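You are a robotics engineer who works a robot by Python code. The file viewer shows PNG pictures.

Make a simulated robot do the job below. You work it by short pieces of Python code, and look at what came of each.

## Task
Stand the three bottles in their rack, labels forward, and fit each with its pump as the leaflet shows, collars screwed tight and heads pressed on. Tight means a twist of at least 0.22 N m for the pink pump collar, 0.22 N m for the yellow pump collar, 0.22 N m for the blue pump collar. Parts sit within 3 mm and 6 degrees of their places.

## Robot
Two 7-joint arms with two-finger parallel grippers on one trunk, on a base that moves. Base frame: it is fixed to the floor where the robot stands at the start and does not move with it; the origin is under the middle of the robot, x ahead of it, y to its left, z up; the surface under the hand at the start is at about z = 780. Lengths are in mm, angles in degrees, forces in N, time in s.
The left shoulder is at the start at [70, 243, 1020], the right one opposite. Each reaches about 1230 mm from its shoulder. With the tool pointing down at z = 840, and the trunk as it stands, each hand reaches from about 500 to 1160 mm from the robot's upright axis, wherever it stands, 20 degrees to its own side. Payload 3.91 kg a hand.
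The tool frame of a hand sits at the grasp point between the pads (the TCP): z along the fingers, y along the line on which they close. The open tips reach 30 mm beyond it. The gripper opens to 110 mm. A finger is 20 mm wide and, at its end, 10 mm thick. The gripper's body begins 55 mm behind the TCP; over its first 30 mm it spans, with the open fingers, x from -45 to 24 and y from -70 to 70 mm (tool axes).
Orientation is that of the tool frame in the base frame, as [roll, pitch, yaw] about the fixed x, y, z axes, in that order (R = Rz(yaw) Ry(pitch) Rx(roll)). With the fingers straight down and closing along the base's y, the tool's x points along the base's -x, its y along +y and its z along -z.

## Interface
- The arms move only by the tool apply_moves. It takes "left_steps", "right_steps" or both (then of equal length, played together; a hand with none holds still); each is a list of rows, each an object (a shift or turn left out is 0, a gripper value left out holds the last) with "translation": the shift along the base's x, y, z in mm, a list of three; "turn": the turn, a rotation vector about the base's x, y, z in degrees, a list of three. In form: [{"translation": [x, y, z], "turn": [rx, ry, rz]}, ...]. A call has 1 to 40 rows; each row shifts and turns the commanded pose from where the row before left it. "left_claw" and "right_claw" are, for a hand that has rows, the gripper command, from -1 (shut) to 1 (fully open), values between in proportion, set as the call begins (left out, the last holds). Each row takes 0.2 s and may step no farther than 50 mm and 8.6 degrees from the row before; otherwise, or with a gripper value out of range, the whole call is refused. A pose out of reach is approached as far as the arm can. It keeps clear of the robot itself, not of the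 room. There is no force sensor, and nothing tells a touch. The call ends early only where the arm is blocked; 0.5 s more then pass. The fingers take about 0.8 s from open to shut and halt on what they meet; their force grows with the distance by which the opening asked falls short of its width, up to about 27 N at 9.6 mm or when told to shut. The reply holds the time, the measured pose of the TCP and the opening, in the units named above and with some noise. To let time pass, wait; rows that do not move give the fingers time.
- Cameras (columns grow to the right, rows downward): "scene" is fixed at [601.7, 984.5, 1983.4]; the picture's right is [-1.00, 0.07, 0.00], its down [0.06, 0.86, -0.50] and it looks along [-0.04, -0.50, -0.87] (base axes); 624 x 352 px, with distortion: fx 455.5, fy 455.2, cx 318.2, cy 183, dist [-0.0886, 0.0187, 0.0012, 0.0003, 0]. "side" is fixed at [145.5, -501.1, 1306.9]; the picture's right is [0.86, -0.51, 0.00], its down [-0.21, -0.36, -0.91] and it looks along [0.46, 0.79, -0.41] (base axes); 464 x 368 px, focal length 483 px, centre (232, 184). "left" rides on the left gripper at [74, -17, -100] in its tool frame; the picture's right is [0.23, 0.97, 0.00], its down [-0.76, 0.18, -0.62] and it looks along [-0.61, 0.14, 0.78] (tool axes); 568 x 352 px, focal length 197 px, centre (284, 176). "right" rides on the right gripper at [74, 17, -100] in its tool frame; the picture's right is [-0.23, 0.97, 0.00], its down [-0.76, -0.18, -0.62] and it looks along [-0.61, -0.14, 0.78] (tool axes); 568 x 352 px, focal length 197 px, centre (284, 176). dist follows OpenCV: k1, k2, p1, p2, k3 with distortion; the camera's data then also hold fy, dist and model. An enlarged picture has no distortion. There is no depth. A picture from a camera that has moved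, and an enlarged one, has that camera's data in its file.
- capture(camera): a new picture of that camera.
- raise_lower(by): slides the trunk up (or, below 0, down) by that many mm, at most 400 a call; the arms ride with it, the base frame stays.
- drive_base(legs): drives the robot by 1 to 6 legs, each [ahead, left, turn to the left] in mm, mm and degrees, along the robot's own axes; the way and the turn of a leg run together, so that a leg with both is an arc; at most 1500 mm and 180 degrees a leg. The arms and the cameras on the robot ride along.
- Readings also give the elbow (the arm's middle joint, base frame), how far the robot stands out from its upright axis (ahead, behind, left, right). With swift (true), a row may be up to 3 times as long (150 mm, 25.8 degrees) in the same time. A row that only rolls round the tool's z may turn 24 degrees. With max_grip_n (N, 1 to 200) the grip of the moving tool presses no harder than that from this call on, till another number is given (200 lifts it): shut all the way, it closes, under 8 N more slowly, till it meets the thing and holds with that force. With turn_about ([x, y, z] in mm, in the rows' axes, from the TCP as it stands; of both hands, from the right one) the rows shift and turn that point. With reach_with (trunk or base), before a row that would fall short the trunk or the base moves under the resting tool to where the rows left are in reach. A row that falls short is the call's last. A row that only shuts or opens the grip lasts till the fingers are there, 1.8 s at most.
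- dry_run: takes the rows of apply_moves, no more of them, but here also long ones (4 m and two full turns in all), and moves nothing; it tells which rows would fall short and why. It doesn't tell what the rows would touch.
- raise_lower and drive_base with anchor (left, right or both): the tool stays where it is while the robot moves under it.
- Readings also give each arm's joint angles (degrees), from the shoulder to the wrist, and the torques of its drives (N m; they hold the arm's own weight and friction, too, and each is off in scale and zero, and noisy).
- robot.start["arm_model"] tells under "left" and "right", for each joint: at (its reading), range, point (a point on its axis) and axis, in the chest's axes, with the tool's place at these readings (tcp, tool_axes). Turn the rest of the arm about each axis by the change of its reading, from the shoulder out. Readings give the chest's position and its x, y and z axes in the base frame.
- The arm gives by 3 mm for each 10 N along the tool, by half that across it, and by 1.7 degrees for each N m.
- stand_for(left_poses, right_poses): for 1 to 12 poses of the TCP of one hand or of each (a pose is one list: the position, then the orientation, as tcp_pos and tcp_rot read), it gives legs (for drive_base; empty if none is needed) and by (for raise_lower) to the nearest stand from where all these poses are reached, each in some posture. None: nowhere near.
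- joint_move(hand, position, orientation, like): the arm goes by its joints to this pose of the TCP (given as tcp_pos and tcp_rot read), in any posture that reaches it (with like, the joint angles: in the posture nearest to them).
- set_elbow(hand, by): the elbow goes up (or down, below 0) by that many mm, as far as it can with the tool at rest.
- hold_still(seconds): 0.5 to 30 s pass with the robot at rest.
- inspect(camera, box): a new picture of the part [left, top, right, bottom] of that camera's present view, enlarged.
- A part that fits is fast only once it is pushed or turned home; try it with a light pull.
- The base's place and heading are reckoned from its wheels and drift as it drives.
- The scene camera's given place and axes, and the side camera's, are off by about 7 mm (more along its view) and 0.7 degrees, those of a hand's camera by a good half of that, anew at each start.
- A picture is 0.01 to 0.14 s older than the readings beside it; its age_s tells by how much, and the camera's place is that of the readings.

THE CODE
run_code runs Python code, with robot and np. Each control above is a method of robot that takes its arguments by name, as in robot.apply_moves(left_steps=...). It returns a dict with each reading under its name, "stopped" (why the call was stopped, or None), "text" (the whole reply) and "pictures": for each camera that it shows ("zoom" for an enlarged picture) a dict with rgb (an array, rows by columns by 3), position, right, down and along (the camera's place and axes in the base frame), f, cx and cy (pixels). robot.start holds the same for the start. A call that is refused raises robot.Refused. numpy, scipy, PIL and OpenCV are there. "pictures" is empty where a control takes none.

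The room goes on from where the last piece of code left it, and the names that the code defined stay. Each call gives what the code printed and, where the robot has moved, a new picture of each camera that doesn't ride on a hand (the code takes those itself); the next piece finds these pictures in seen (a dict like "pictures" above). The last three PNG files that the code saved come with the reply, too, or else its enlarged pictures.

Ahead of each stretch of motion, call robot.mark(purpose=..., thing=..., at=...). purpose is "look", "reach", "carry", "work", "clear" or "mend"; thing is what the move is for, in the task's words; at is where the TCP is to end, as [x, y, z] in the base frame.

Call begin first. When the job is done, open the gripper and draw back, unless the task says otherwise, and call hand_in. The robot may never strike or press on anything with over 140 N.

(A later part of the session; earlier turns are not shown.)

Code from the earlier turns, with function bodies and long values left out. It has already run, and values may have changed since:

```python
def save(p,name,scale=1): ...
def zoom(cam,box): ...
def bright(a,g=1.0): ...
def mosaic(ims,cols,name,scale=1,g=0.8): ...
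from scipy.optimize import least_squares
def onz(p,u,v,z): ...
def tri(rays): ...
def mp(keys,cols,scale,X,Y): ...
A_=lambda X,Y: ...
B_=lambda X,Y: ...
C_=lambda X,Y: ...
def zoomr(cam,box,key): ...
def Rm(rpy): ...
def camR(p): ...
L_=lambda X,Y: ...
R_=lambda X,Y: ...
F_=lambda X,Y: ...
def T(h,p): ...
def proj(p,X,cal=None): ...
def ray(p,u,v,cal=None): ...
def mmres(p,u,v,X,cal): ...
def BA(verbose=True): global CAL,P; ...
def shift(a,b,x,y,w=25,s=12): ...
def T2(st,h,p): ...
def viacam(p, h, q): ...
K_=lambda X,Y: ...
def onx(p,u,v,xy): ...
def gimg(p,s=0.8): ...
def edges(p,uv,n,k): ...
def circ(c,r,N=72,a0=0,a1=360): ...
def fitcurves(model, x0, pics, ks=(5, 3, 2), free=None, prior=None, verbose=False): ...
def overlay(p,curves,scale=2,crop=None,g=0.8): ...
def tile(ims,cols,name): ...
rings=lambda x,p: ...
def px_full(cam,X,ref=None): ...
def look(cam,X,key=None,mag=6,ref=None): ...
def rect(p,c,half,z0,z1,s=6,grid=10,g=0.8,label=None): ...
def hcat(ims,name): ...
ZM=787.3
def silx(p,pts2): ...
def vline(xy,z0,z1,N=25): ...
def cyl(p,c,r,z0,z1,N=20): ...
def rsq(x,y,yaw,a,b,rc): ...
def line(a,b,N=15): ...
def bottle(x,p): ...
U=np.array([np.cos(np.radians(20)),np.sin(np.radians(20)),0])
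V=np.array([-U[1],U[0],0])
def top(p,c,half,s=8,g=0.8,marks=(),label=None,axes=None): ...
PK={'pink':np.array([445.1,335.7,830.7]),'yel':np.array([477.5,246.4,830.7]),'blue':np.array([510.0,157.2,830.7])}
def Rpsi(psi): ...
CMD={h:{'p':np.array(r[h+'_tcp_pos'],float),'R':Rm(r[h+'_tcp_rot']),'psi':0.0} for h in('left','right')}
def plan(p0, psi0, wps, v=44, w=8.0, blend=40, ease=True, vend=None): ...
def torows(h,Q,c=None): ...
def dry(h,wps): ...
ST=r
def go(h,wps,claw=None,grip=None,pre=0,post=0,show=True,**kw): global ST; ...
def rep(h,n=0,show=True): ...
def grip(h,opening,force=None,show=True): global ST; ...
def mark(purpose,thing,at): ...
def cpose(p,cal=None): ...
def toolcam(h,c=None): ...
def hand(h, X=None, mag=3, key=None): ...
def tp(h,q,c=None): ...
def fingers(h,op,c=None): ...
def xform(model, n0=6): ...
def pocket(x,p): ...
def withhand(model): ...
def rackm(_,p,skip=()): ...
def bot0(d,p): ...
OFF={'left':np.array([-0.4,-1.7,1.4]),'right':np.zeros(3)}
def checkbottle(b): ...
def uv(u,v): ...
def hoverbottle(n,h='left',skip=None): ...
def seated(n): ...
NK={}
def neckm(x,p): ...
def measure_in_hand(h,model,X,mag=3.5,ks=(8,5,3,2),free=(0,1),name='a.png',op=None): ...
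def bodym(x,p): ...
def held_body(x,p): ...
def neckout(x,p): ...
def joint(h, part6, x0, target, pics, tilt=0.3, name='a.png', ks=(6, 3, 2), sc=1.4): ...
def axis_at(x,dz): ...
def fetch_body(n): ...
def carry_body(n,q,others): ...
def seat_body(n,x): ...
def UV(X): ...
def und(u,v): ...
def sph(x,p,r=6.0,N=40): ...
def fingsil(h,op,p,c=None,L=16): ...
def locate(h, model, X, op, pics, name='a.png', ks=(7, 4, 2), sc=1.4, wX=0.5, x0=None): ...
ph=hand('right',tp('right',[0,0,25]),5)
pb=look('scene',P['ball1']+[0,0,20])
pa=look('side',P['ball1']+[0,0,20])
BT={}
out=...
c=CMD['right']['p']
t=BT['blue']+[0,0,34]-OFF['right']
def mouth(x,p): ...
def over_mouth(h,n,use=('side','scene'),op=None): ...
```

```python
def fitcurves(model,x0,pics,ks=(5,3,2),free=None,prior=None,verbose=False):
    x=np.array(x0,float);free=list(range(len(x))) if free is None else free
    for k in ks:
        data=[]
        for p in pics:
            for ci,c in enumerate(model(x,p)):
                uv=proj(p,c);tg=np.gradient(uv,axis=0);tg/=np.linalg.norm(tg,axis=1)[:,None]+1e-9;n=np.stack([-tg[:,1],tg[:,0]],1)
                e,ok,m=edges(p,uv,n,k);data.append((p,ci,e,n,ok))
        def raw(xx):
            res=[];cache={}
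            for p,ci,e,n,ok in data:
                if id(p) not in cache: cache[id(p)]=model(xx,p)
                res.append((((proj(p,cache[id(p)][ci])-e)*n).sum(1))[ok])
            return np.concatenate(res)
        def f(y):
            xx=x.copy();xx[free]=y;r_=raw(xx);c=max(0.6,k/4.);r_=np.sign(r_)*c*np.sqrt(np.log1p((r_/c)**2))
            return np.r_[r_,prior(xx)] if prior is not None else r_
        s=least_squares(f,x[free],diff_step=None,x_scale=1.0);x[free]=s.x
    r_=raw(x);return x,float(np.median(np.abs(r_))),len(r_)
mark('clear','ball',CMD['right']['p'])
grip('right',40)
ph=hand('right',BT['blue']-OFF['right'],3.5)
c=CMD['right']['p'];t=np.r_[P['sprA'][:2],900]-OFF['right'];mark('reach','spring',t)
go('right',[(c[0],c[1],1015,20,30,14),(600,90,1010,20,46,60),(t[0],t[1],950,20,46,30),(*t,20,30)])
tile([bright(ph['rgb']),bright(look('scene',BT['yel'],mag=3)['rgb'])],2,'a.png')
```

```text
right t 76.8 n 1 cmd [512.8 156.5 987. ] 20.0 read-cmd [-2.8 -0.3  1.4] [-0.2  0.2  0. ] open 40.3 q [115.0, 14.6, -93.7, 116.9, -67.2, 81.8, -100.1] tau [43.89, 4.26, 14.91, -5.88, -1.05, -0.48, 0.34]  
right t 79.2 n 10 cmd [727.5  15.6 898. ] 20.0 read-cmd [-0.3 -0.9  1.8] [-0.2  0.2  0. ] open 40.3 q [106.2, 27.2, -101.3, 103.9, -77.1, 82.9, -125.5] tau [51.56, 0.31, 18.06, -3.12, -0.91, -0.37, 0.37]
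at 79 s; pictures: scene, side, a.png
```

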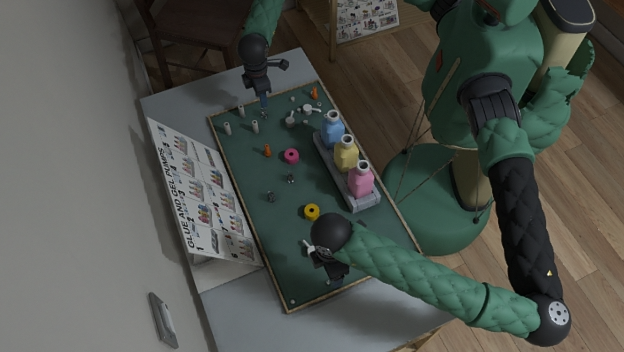

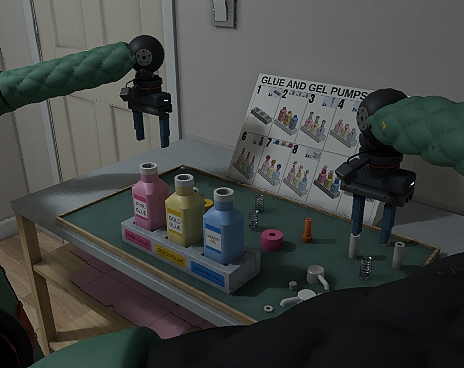

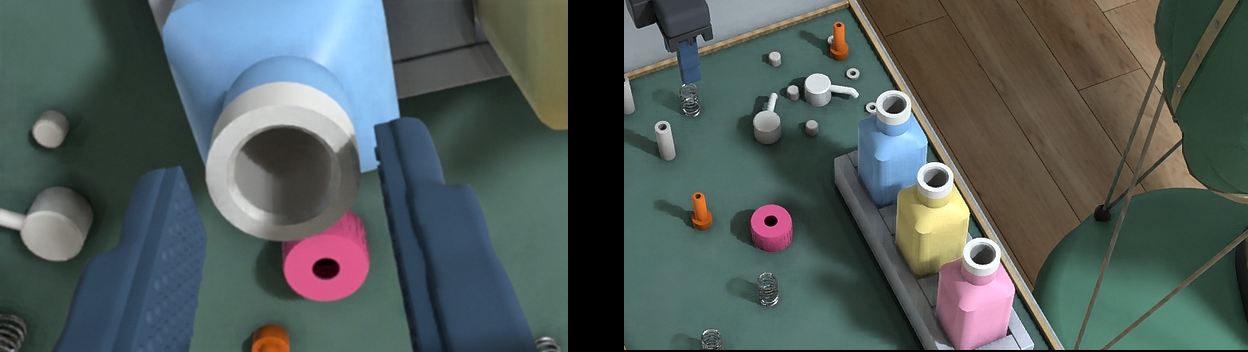

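```python
OFF['left']=np.array([-0.8,-1.4,1.4])
for n in('ball2','ball3'): P[n][2]=793.4
t=np.r_[P['ball2'][:2],ZM+30+16]-OFF['left'];mark('reach','ball',t-[0,0,14])
go('left',[(*t,20,30)],claw=24)
pa=look('side',P['ball2']+[0,0,20]);pb=look('scene',P['ball2']+[0,0,20]);ph=hand('left',P['ball2']-OFF['left'],4)
x=locate('left',sph,P['ball2'],ST['left_opening'],[pa,pb,ph],sc=1.3)
```

```text
left t 80.9 n 5 cmd [557.9 601.9 831.9] 20.0 read-cmd [-1.  -1.2  0.5] [0.2 0.2 0.2] open 24.2 q [-25.8, 85.1, 29.9, 118.4, 87.9, -95.4, 46.2] tau [16.3, 35.4, 17.14, 1.1, -0.08, -0.02, 0.05]  
hand err [-1.7, -1.69, 1.86] thing [558.15, 600.24, 793.44] in tool [-1.83, -0.41, 40.33] 0.44 102
at 81 s; pictures: scene, side, a.png
```

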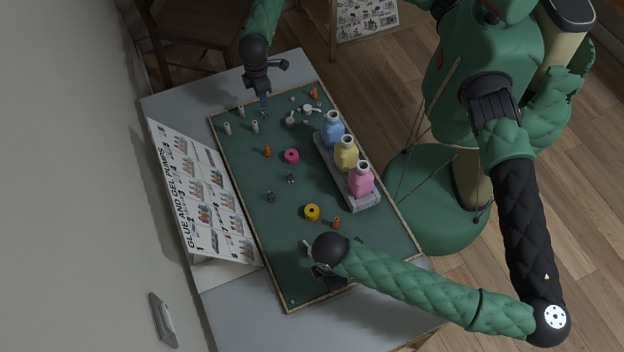

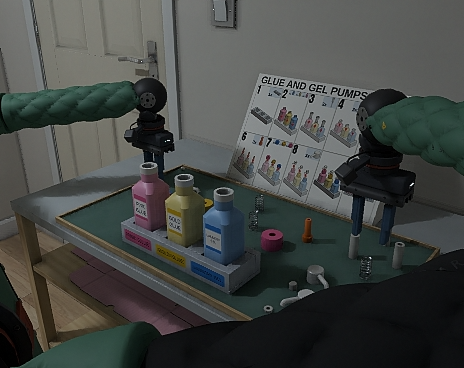

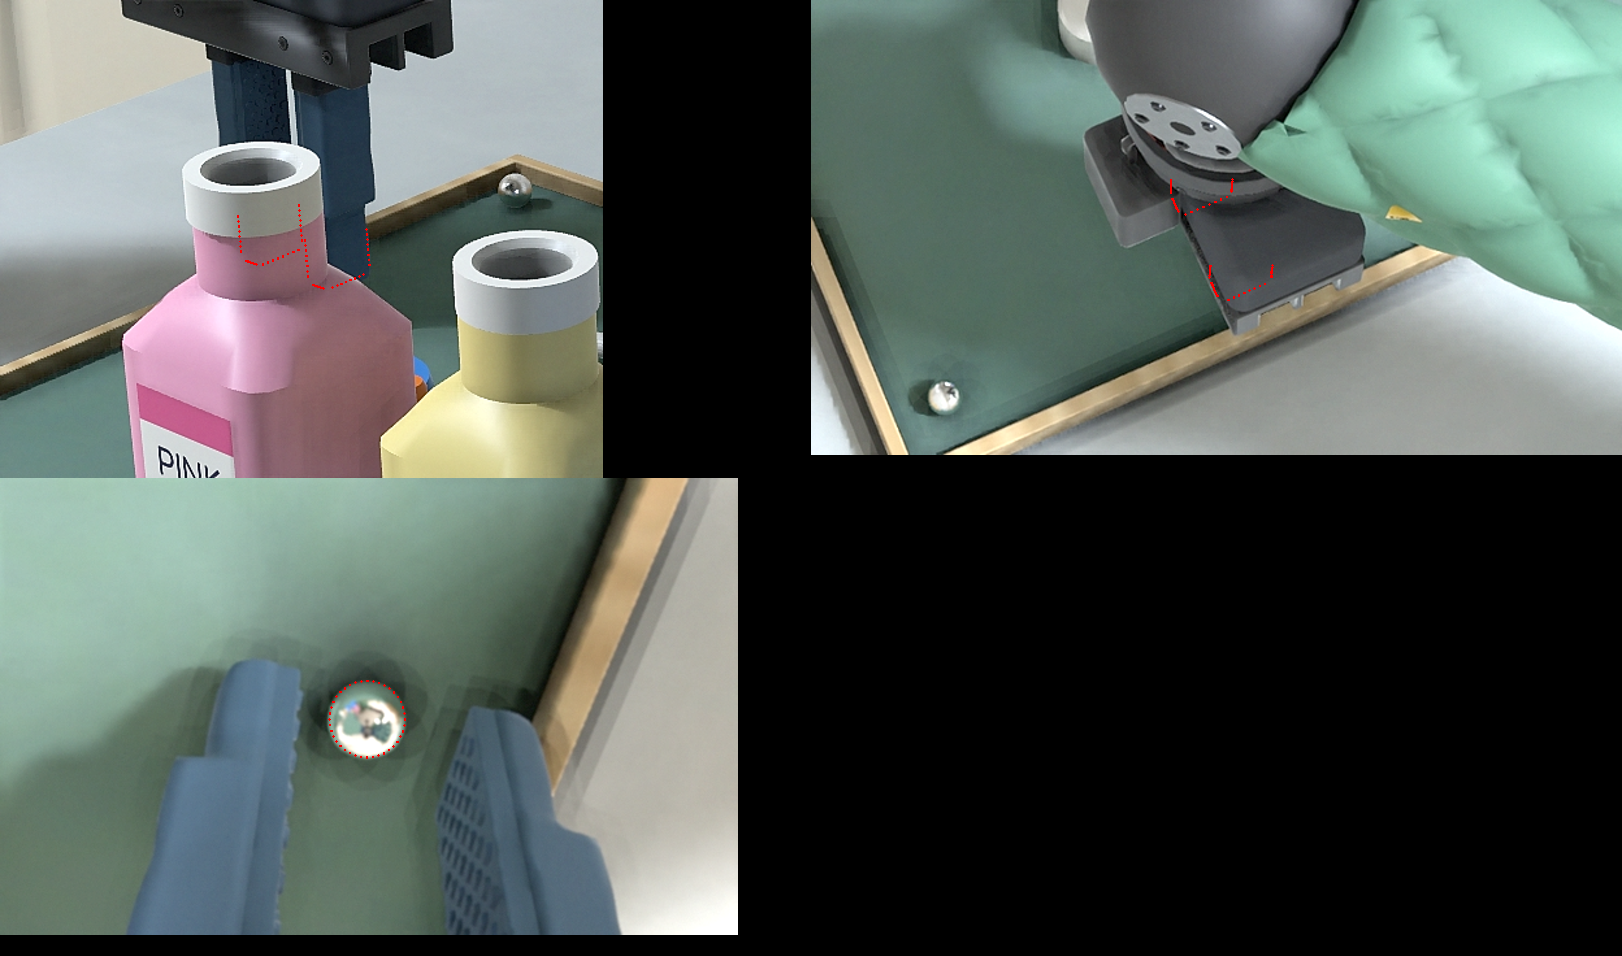

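```python
c=CMD['left']['p']+CMD['left']['R']@np.array([-1.3,-0.4,14.0])
go('left',[(*c,20,10)])
grip('left',0,force=10)
ph0=hand('left',tp('left',[0,0,25]),5);xb,e,m=fitcurves(sph,tp('left',[0,0,25.5]),[ph0],ks=(8,4,2),free=[0,1]);print('ball in tool',(xb-CMD['left']['p'])@CMD['left']['R'])
tile([overlay(ph0,sph(xb,ph0),1.2)],1,'b.png')
if ST['left_opening']>9:
    t=BT['yel']+[0,0,35]-OFF['left'];mark('carry','ball',t)
    go('left',[(c[0],c[1],900,20,36,40),(t[0]+35,t[1]+110,1025,20,46,50),(t[0],t[1],1015,20,30,16),(*t,20,16)])
    x=over_mouth('left','yel')
```

```text
left t 82.3 n 2 cmd [559.3 601.9 817.9] 20.0 read-cmd [-2.  -0.2  0.9] [0.2 0.2 0.2] open 24.2 q [-26.2, 85.1, 28.8, 118.3, 87.1, -94.1, 46.1] tau [17.26, 35.89, 17.75, 1.23, -0.09, -0.13, 0.14]  
left t 83.9 n 1 cmd [559.3 601.9 817.9] 20.0 read-cmd [-1.2 -1.8  1.7] [ 0.5 -0.1  0.2] open 11.2 q [-26.2, 85.0, 28.8, 118.5, 86.7, -94.0, 46.3] tau [16.68, 35.88, 17.29, 0.72, -0.14, 0.07, 0.03]  
ball in tool [-0.3  0.1 25.5]
left t 88.1 n 15 cmd [479.1 247.9 988.5] 20.0 read-cmd [-2.  -1.1  1.8] [ 0.2 -0.1  0.1] open 11.2 q [-29.7, 122.3, 47.6, 139.5, 117.6, -77.2, 87.4] tau [22.85, 19.6, 11.69, -8.26, -0.09, 0.1, 0.06]  
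hand err [-1.25, -0.45, 0.57] thing [478.58, 246.74, 954.93] in tool [-0.48, -0.75, 34.16] 0.48 177
at 88 s; pictures: scene, side, b.png, a.png
```

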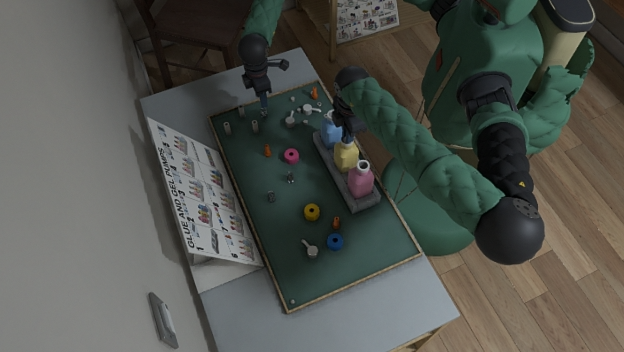

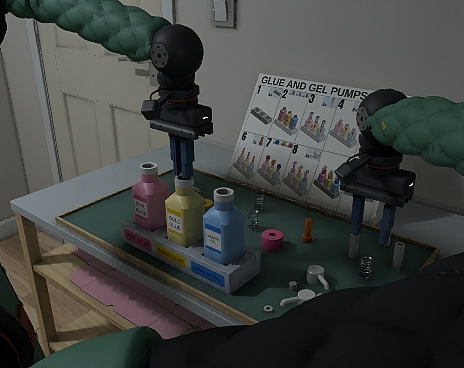

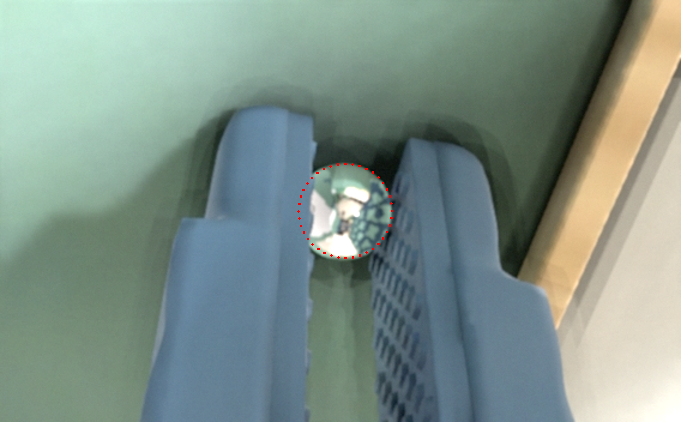

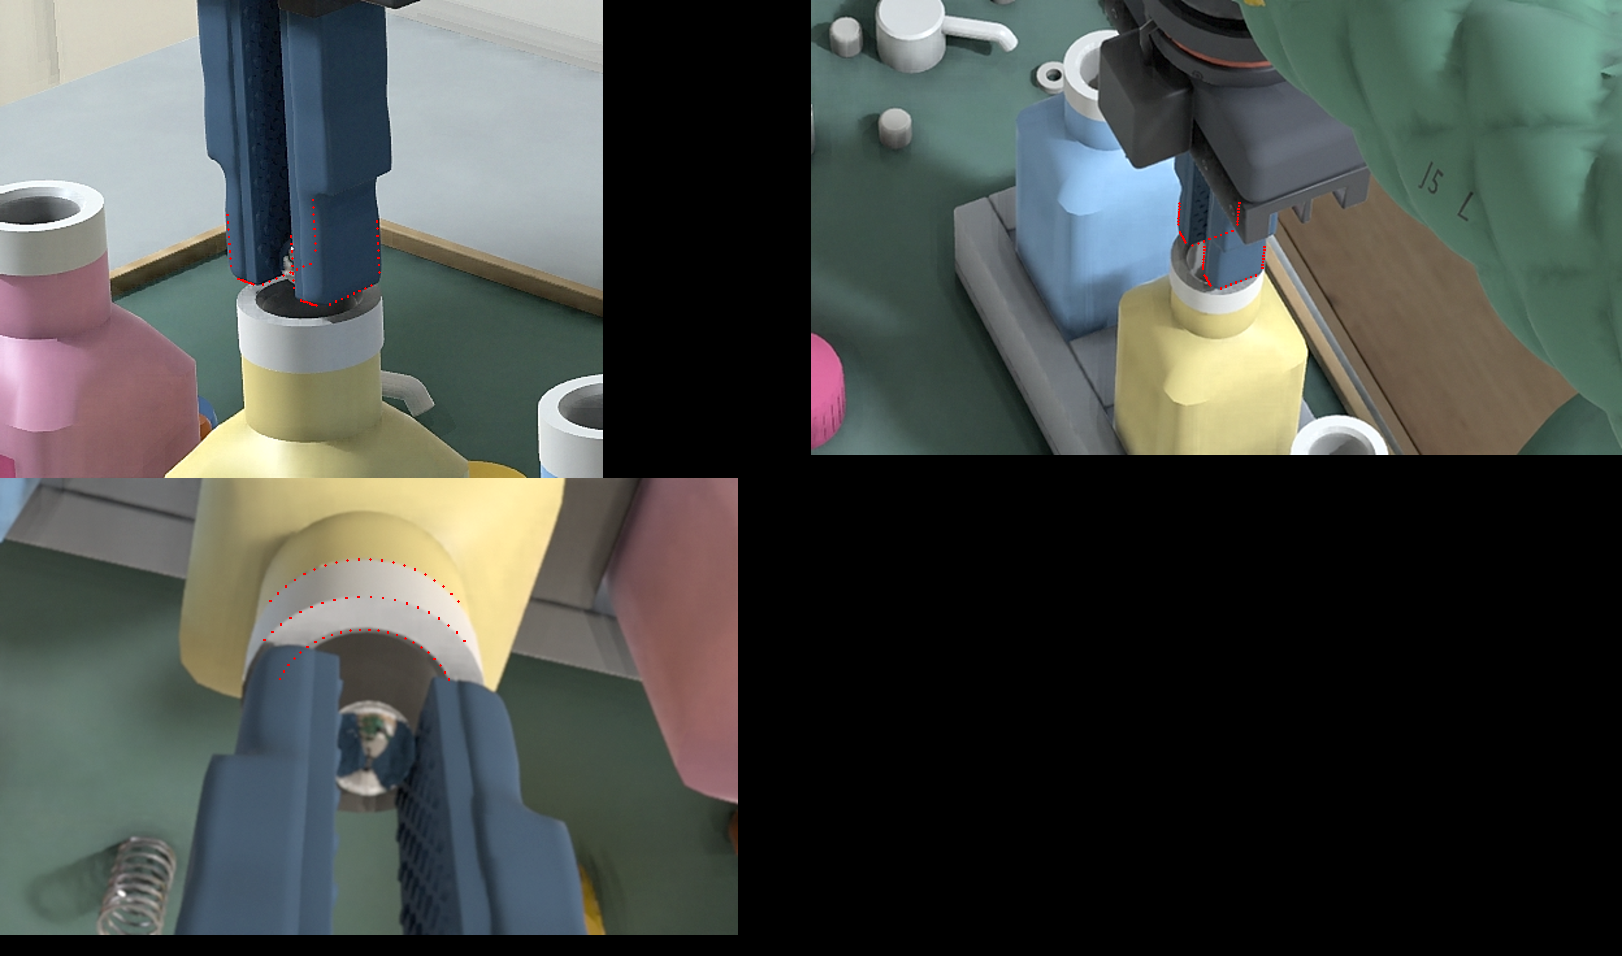

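```python
mark('clear','ball',CMD['left']['p'])
grip('left',19)
ph1=hand('left',BT['yel']-OFF['left'],3.5);tile([bright(ph1['rgb'])],1,'b.png')
dg=np.array([np.cos(np.radians(65)),np.sin(np.radians(65)),0])
OFF['left']=np.array([-1.2,-1.2,1.1])
c=CMD['left']['p'];t=np.r_[P['ball3'][:2],ZM+30+18]-5.5*dg-OFF['left'];mark('reach','ball',t-[0,0,16])
go('left',[(c[0],c[1],1018,20,30,14),(540,380,1010,35,46,60),(t[0],t[1],900,65,46,30),(*t,65,24)])
def rimm(x,p):
    c=856*U+401*V
    return [line(c-8*V+[0,0,x[0]],c-70*V+[0,0,x[0]]),line(c-8*U+[0,0,x[0]],c-70*U+[0,0,x[0]])]
pa=look('side',P['ball3']+[0,0,20]);pb=look('scene',P['ball3']+[0,0,20]);ph=hand('left',P['ball3']-OFF['left'],3);pa['obj']=True
x=locate('left',lambda x,p:sph(x,p),P['ball3'],ST['left_opening'],[pa,pb,ph],sc=1.3)
```

```text
left t 88.8 n 1 cmd [479.1 247.9 988.5] 20.0 read-cmd [-2.2 -0.9  1.5] [0.2 0.  0.1] open 19.2 q [-29.7, 122.3, 47.6, 139.5, 117.6, -77.1, 87.4] tau [22.86, 20.01, 12.14, -8.05, -0.1, 0.08, 0.1]  
left t 92.3 n 15 cmd [654.9 642.8 834.2] 65.0 read-cmd [-1.  -0.7 -0.1] [0.1 0.2 0.1] open 19.2 q [-34.1, 101.4, 28.5, 104.1, 97.6, -81.6, 84.5] tau [23.96, 33.19, 18.46, -2.93, -0.1, 0.09, 0.16]  
hand err [-1.99, -0.52, -0.38] thing [656.15, 647.06, 793.49] in tool [-5.87, -0.76, 40.31] 0.36 167
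at 92 s; pictures: scene, side, b.png, a.png
```

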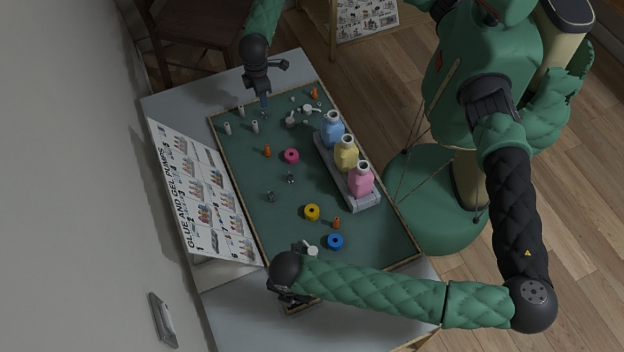

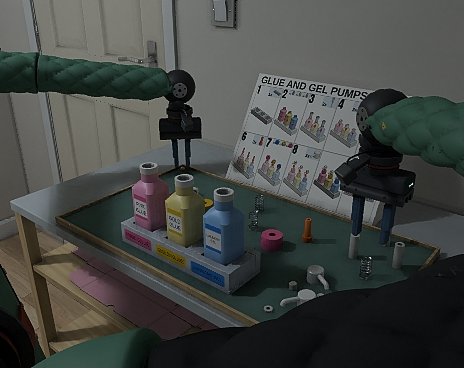

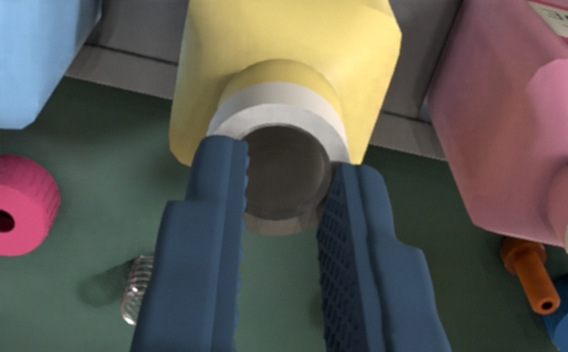

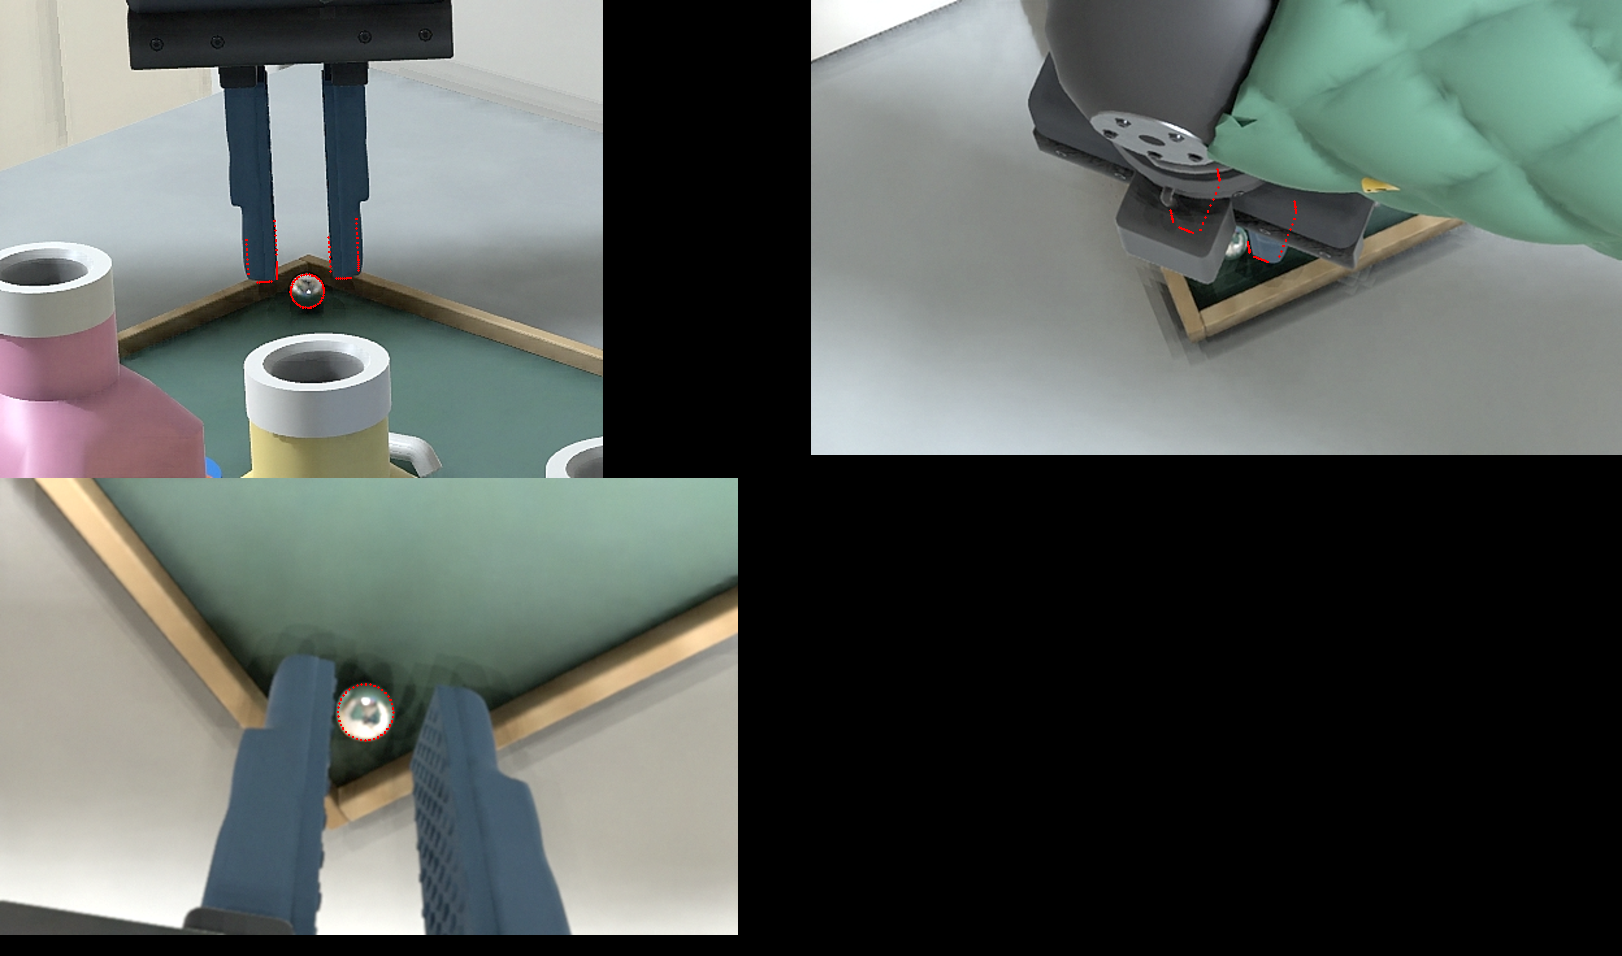

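```python
q=dict(ph);o,Rc=cpose(ph);q['pose']=(o+x[:3],Rc)
cn,e=tri([ray(pa,309/1.3,263/1.3),ray(pb,(1195-811)/1.3,308/1.3),ray(q,338/1.3,(788-478)/1.3)]);print('corner',UV(cn),e)
real=CMD['left']['p']+x[:3]+CMD['left']['R']@np.array([0,-0.7,0])
for sy in(-1,1):
    f=real+CMD['left']['R']@np.array([-10,sy*19.6,0]);print('finger corner',UV(f),'margins',UV(cn)[:2]-UV(f)[:2])
```

```text
corner [855.8 399.6 793.2] [1.640532796133828, 1.29532485488204, 2.1265281104648968]
finger corner [854.6 373.  833.9] margins [ 1.2 26.6]
finger corner [826.9 400.7 833.7] margins [28.9 -1.1]
at 92 s; pictures: none, as the robot has not moved
```

```python
c=CMD['left']['p']+CMD['left']['R']@np.array([0.3,-0.9,14.7])
go('left',[(c[0],c[1],c[2]+9,65,3,1),(*c,65,6)],claw=15.5)
grip('left',0,force=10)
ph0=hand('left',tp('left',[-5,0,25]),5);xb,e,m=fitcurves(sph,tp('left',[-6,0,25.5]),[ph0],ks=(8,4,2),free=[0,1]);qb=(xb-CMD['left']['p'])@CMD['left']['R'];print('ball in tool',qb)
tile([overlay(ph0,sph(xb,ph0),1.2),bright(look('side',P['ball3'])['rgb'])],2,'b.png')
```

```text
left t 94.0 n 4 cmd [655.6 642.1 819.5] 65.0 read-cmd [ 0.4 -0.1  1. ] [0.1 0.2 0.1] open 15.1 q [-35.2, 101.7, 27.9, 104.0, 97.5, -79.9, 84.6] tau [24.07, 33.05, 18.07, -2.61, -0.03, -0.04, 0.02]  
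left t 95.0 n 1 cmd [655.6 642.1 819.5] 65.0 read-cmd [-0.6 -0.3  2.2] [-0.2  0.4 -0. ] open 10.7 q [-35.1, 101.7, 28.0, 103.9, 97.7, -80.1, 84.4] tau [23.73, 33.6, 17.93, -2.93, -0.03, -0.03, -0.01]  
ball in tool [-5.2 -0.3 25.5]
at 95 s; pictures: scene, side, b.png
```

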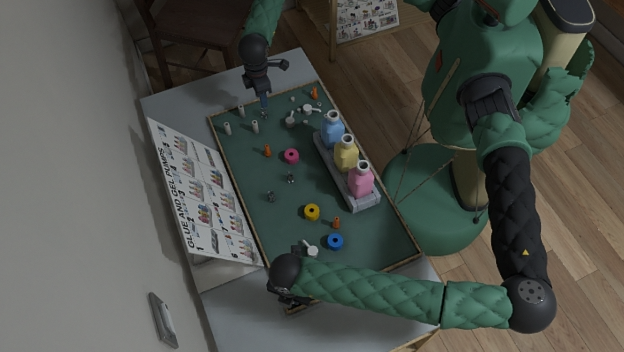

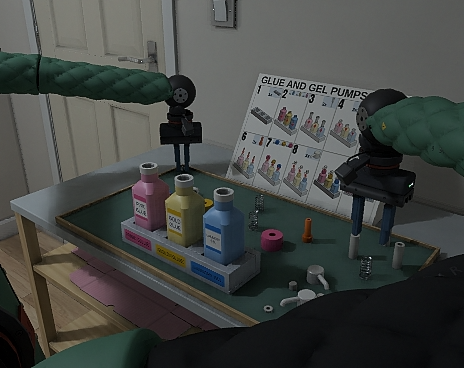

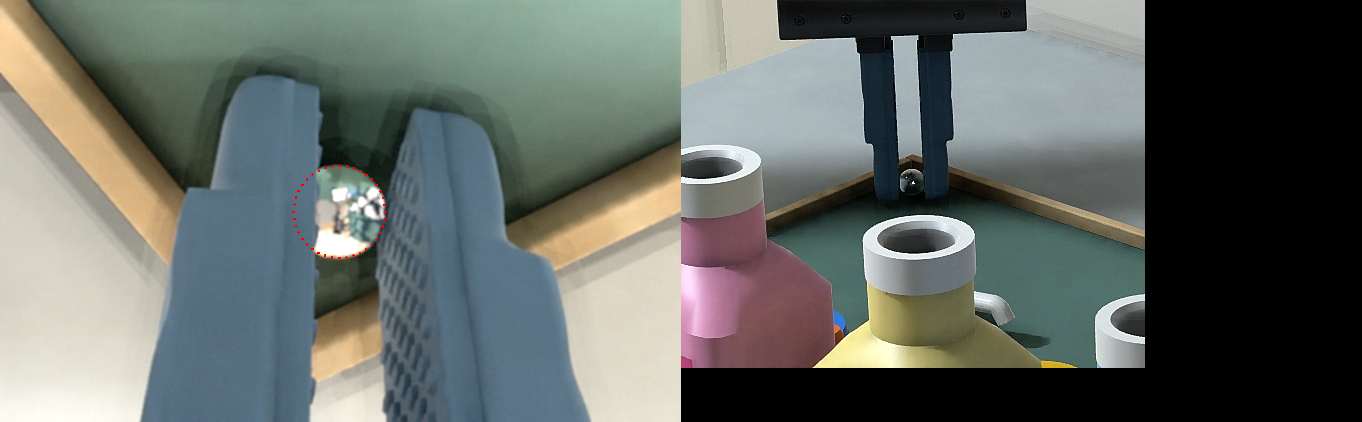

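```python
c=CMD['left']['p'];t=BT['pink']+[0,0,34.5]-5.4*U-OFF['left'];mark('carry','ball',t)
go('left',[(c[0],c[1],900,62,32,40),(t[0]+60,t[1]+90,1025,25,46,50),(t[0],t[1],1015,20,30,16),(*t,20,16)])
x=over_mouth('left','pink')
```

```text
left t 98.4 n 15 cmd [440.3 334.7 988.3] 20.0 read-cmd [-0.5 -0.7  2.7] [0.3 0.1 0.2] open 10.7 q [-20.8, 106.8, 41.9, 142.5, 114.9, -89.3, 81.5] tau [16.93, 27.88, 12.54, -7.24, 0.15, -0.01, 0.05]  
hand err [-1.96, -0.16, 1.32] thing [444.59, 335.38, 954.95] in tool [-6.2, -1.1, 34.69] 0.45 162
at 98 s; pictures: scene, side, a.png
```

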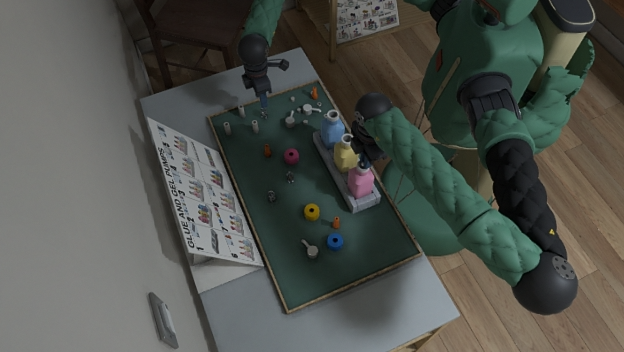

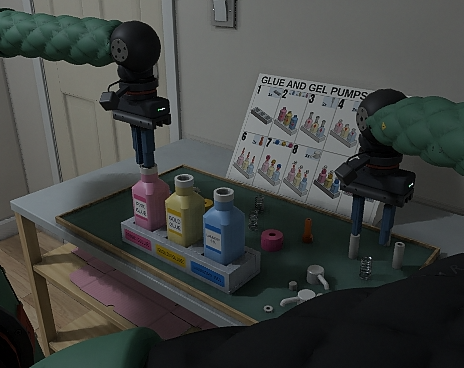

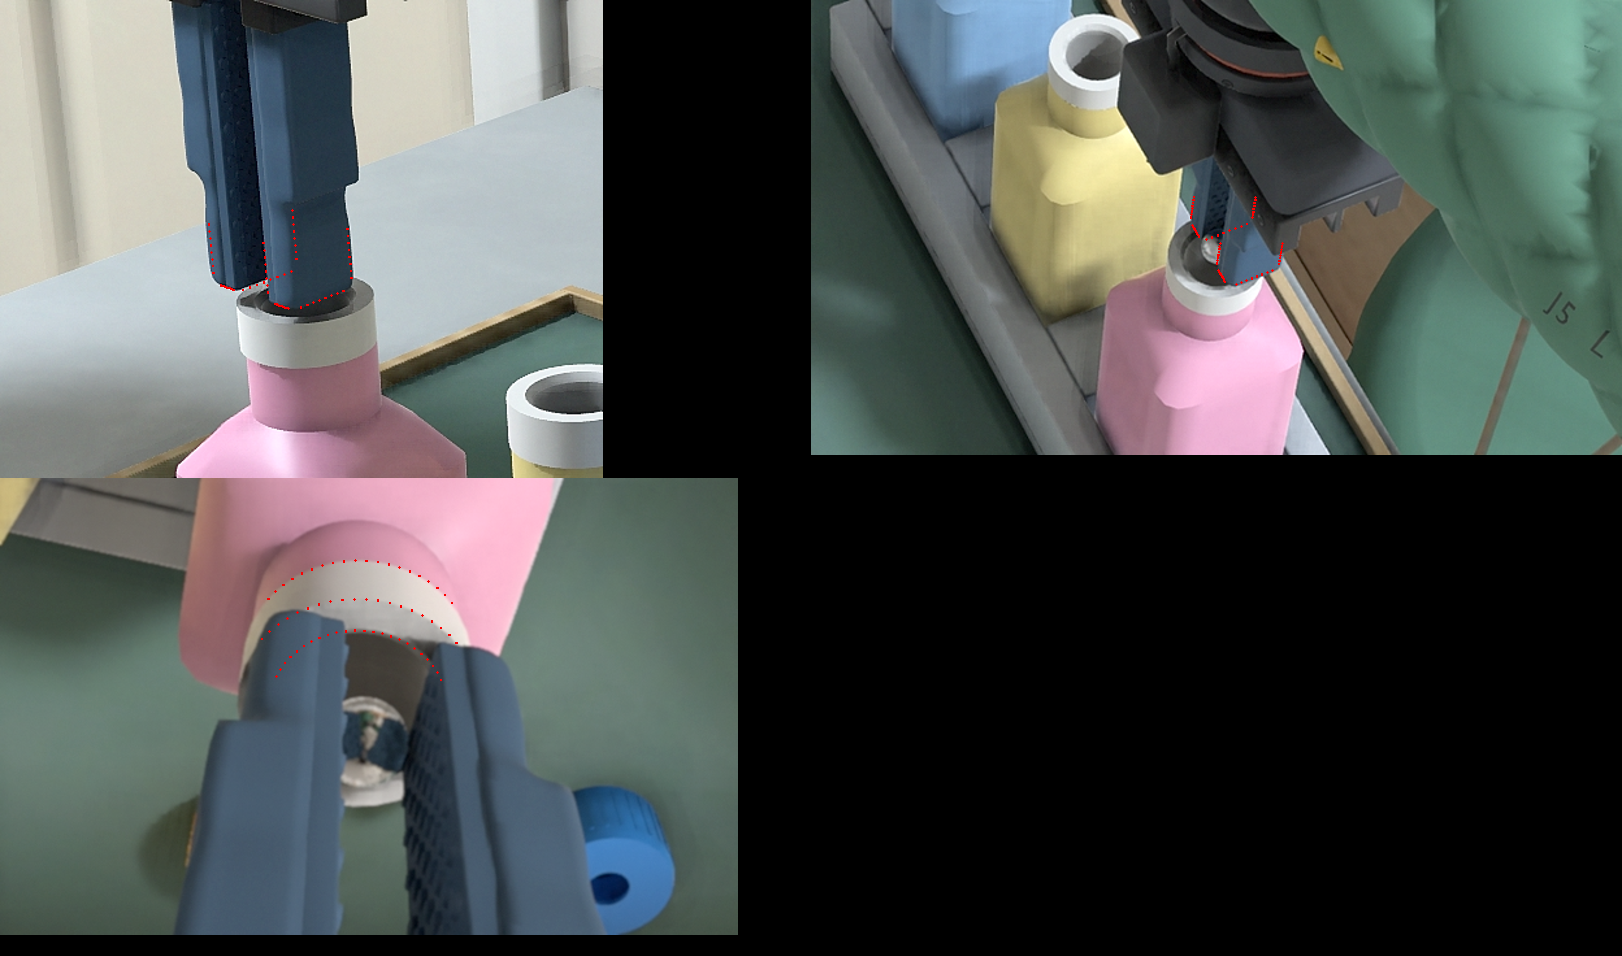

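```python
mark('clear','ball',CMD['left']['p'])
grip('left',40)
def spr(x,p):
    o=cpose(p)[0];a=np.degrees(np.arctan2(o[1]-x[1],o[0]-x[0]))
    return [circ([x[0],x[1],x[2]-.8],10,20,a+100,a+260),circ([x[0],x[1],x[2]-37.2],10,16,a-70,a+70)]
out=[]
for n in('sprA','sprB','sprC'):
    for cam in('side','scene'): out.append(rect(look(cam,P[n]-[0,0,20]),P[n],16,770,845,9,label=n+cam))
hcat(out,'b.png')
c=CMD['left']['p'];t=np.r_[P['sprC'][:2],841]-OFF['left'];mark('reach','spring',t)
w=BT['pink']+60*U-2*V;go('left',[(c[0],c[1],1008,20,26,14),(w[0],w[1],1025,20,30)])
ph=hand('left',BT['pink']-[0,0,30],4);tile([bright(ph['rgb'],0.5)],1,'a.png')
```

```text
left t 99.2 n 1 cmd [440.3 334.7 988.3] 20.0 read-cmd [-1.7 -2.1  2.6] [0.3 0.1 0.2] open 40.1 q [-20.8, 107.0, 42.0, 142.5, 115.1, -89.2, 81.5] tau [17.28, 28.34, 12.76, -7.53, -0.04, 0.07, 0.09]  
left t 100.6 n 5 cmd [ 501.2  353.9 1025. ] 20.0 read-cmd [0.3 0.4 3.4] [0.3 0.2 0.2] open 40.1 q [-21.9, 110.6, 42.9, 133.3, 116.8, -90.2, 74.9] tau [19.82, 27.92, 13.82, -7.41, -0.08, 0.05, 0.07]
at 101 s; pictures: scene, side, b.png, a.png
```

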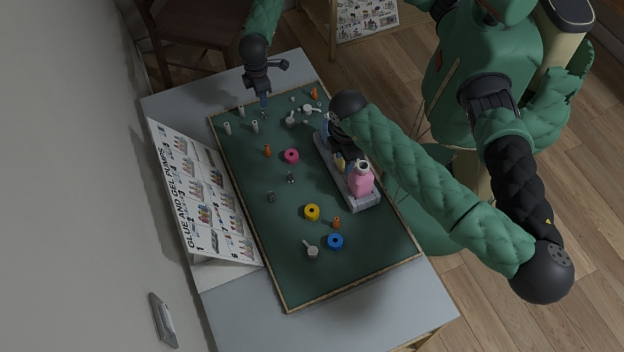

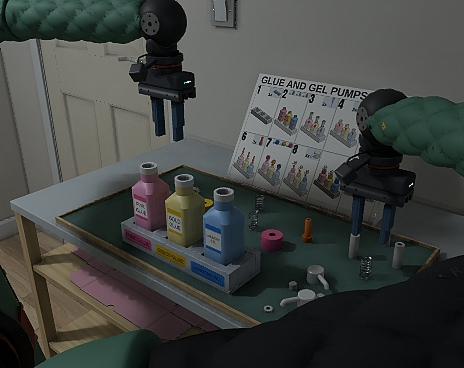

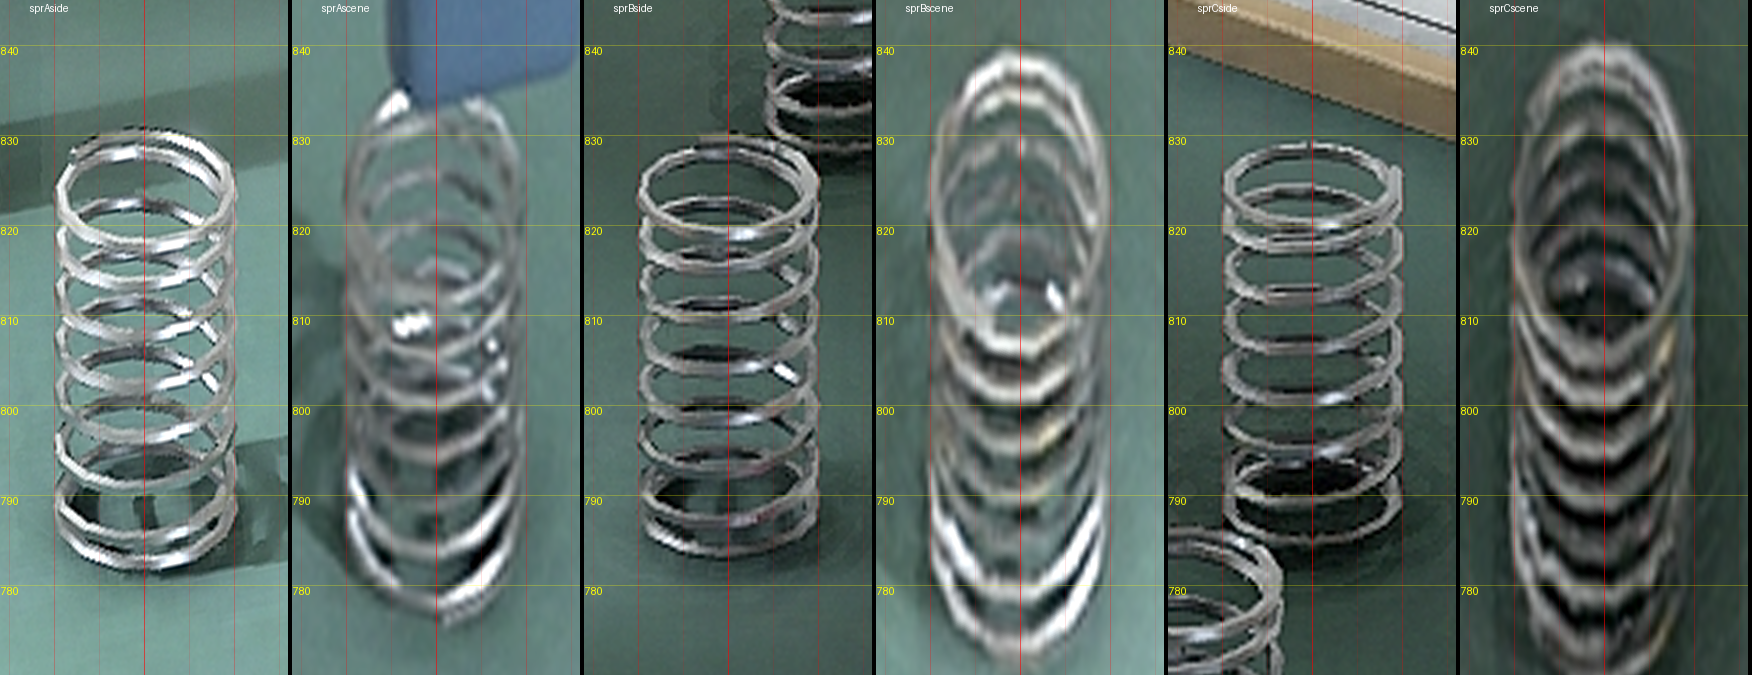

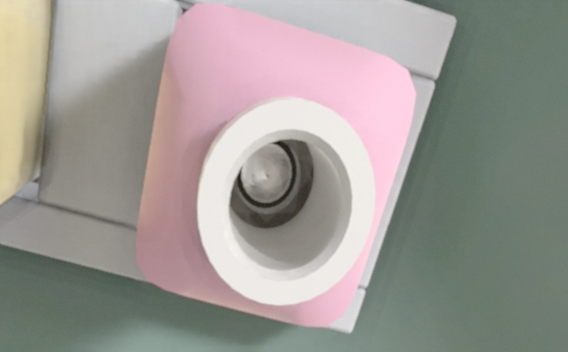

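```python
t=np.r_[P['sprC'][:2],841.5]-OFF['left']
go('left',[(t[0],t[1],905,20,46,45),(*t,20,22)])
def spr(x,p):
    o=cpose(p)[0];a=np.degrees(np.arctan2(o[1]-x[1],o[0]-x[0]))
    return [circ([x[0],x[1],x[2]-.8],10,24,a+95,a+265),circ([x[0],x[1],x[2]-37.2],10,16,a-70,a+70)]
for n in('sprA','sprB','sprC'): P[n][2]=825.3
pa=look('side',P['sprC']);pb=look('scene',P['sprC']);ph=hand('left',P['sprC']-OFF['left']-[0,0,15],4)
x=locate('left',spr,P['sprC'],ST['left_opening'],[pa,pb,ph],sc=1.3,wX=0.3)
```

```text
left t 103.0 n 10 cmd [705.7 333.6 840.4] 20.0 read-cmd [-1.1 -0.5  0.5] [0.3 0.1 0.2] open 40.1 q [-49.5, 128.4, 40.3, 113.7, 106.5, -66.7, 68.3] tau [36.4, 16.12, 15.76, -4.44, -0.08, 0.09, 0.13]  
hand err [-1.28, -0.03, 1.03] thing [704.29, 332.8, 825.28] in tool [0.38, -0.53, 16.16] 0.43 128
at 103 s; pictures: scene, side, a.png
```

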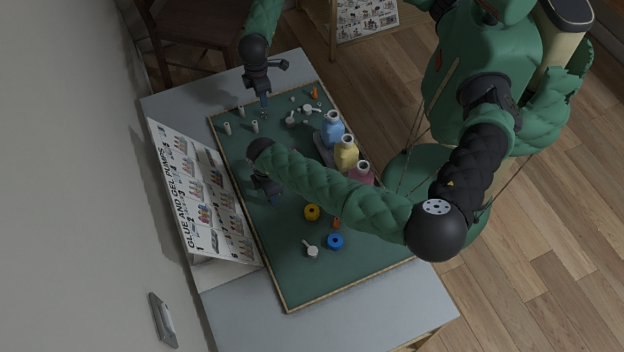

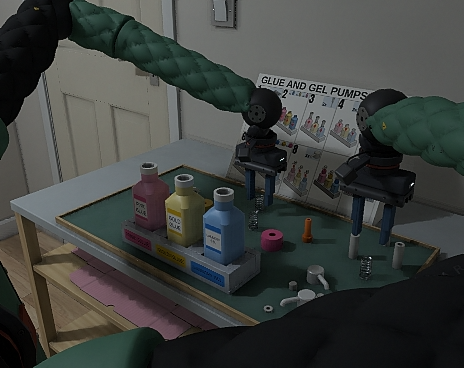

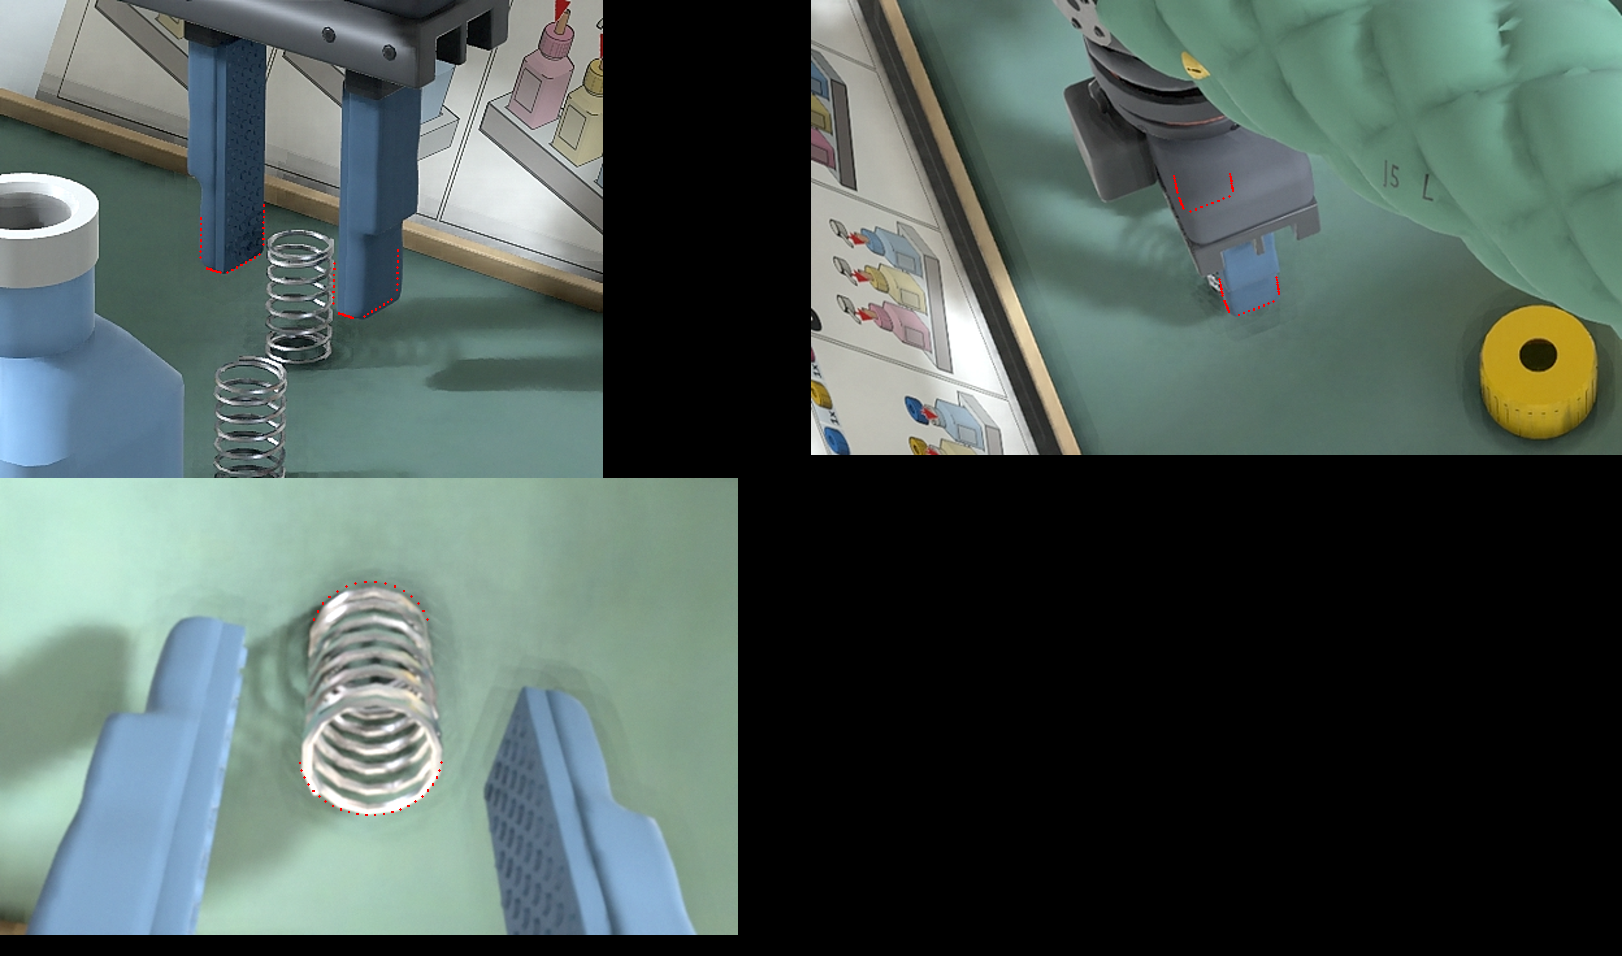

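```python
def spr0(_,p):
    o=cpose(p)[0];a=np.degrees(np.arctan2(o[1],o[0]))
    if p['cam'] in('left','right'): return [circ([0,0,-.8],9.9,24,a+120,a+240),circ([0,0,-37],9.8,16,a-65,a+65)]
    return [circ([0,0,-37.3],9.9,20,a-80,a+80)]
spr6=xform(spr0)
def carry_over(h,n,q,L,thing,gap=4,lift=905,zc=None,psi=20,psi0=None):
    # q: the part's top in the tool frame; L: its length
    c=CMD[h]['p'];t=BT[n]+[0,0,gap+L]-Rpsi(psi)@np.array([q[0],0,q[2]])-OFF[h];mark('carry',thing,t-[0,0,gap+15])
    d=(c-t)[:2];D=np.linalg.norm(d);d/=D;zc=zc or t[2]+24;p0=CMD[h]['psi']
    go(h,[(c[0],c[1],lift,p0,32,40),(*(t[:2]+d*min(80,D*.55)),zc+4,psi+(p0-psi)*.1,46,45),(t[0],t[1],zc-4,psi,30,14),(*t,psi,14)])
grip('left',0,force=8)
q=np.array([0.4,0,16.2]);carry_over('left','pink',q,38,'spring')
x0=np.r_[BT['pink']+[0,0,42],0,0,0]
pa=look('side',BT['pink']+[0,0,15]);pb=look('scene',BT['pink']+[0,0,15]);ph=hand('left',BT['pink']+[0,0,15]-OFF['left'],4)
x=joint('left',spr6,x0,lambda p:mouth(BT['pink'],p),[pa,pb,ph],sc=1.3)
print('shift',BT['pink']-axis_at(x,-38))
hcat([rect(pa,BT['pink'],22,935,1000,10),rect(pb,BT['pink'],22,935,1000,10),rect(ph,BT['pink']-x[:3],22,935,1000,10)],'b.png')
```

```text
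left t 105.0 n 1 cmd [705.7 333.6 840.4] 20.0 read-cmd [-0.4 -1.   1.8] [-0.1  0.1  0. ] open 20.2 q [-49.4, 128.2, 40.3, 113.8, 106.6, -66.5, 68.1] tau [35.56, 15.24, 15.24, -4.31, 0.0, 0.2, -0.05]  
left t 108.4 n 12 cmd [ 445.7  336.6 1012. ] 20.0 read-cmd [-1.7 -0.1  1.6] [0.  0.1 0.1] open 20.2 q [-19.8, 107.4, 43.2, 140.7, 117.2, -90.5, 80.3] tau [16.81, 28.45, 12.57, -8.24, -0.09, 0.08, 0.04]  
hand err [-4.81, -1.51, 6.54] [-0.05, 0.01, -0.0] part [443.18, 336.19, 996.9, 0.25, -0.09] in tool [-2.48, 0.36, 21.64] 0.29
shift [ 0.9 -1.1 -4. ]
at 108 s; pictures: scene, side, a.png, b.png
```

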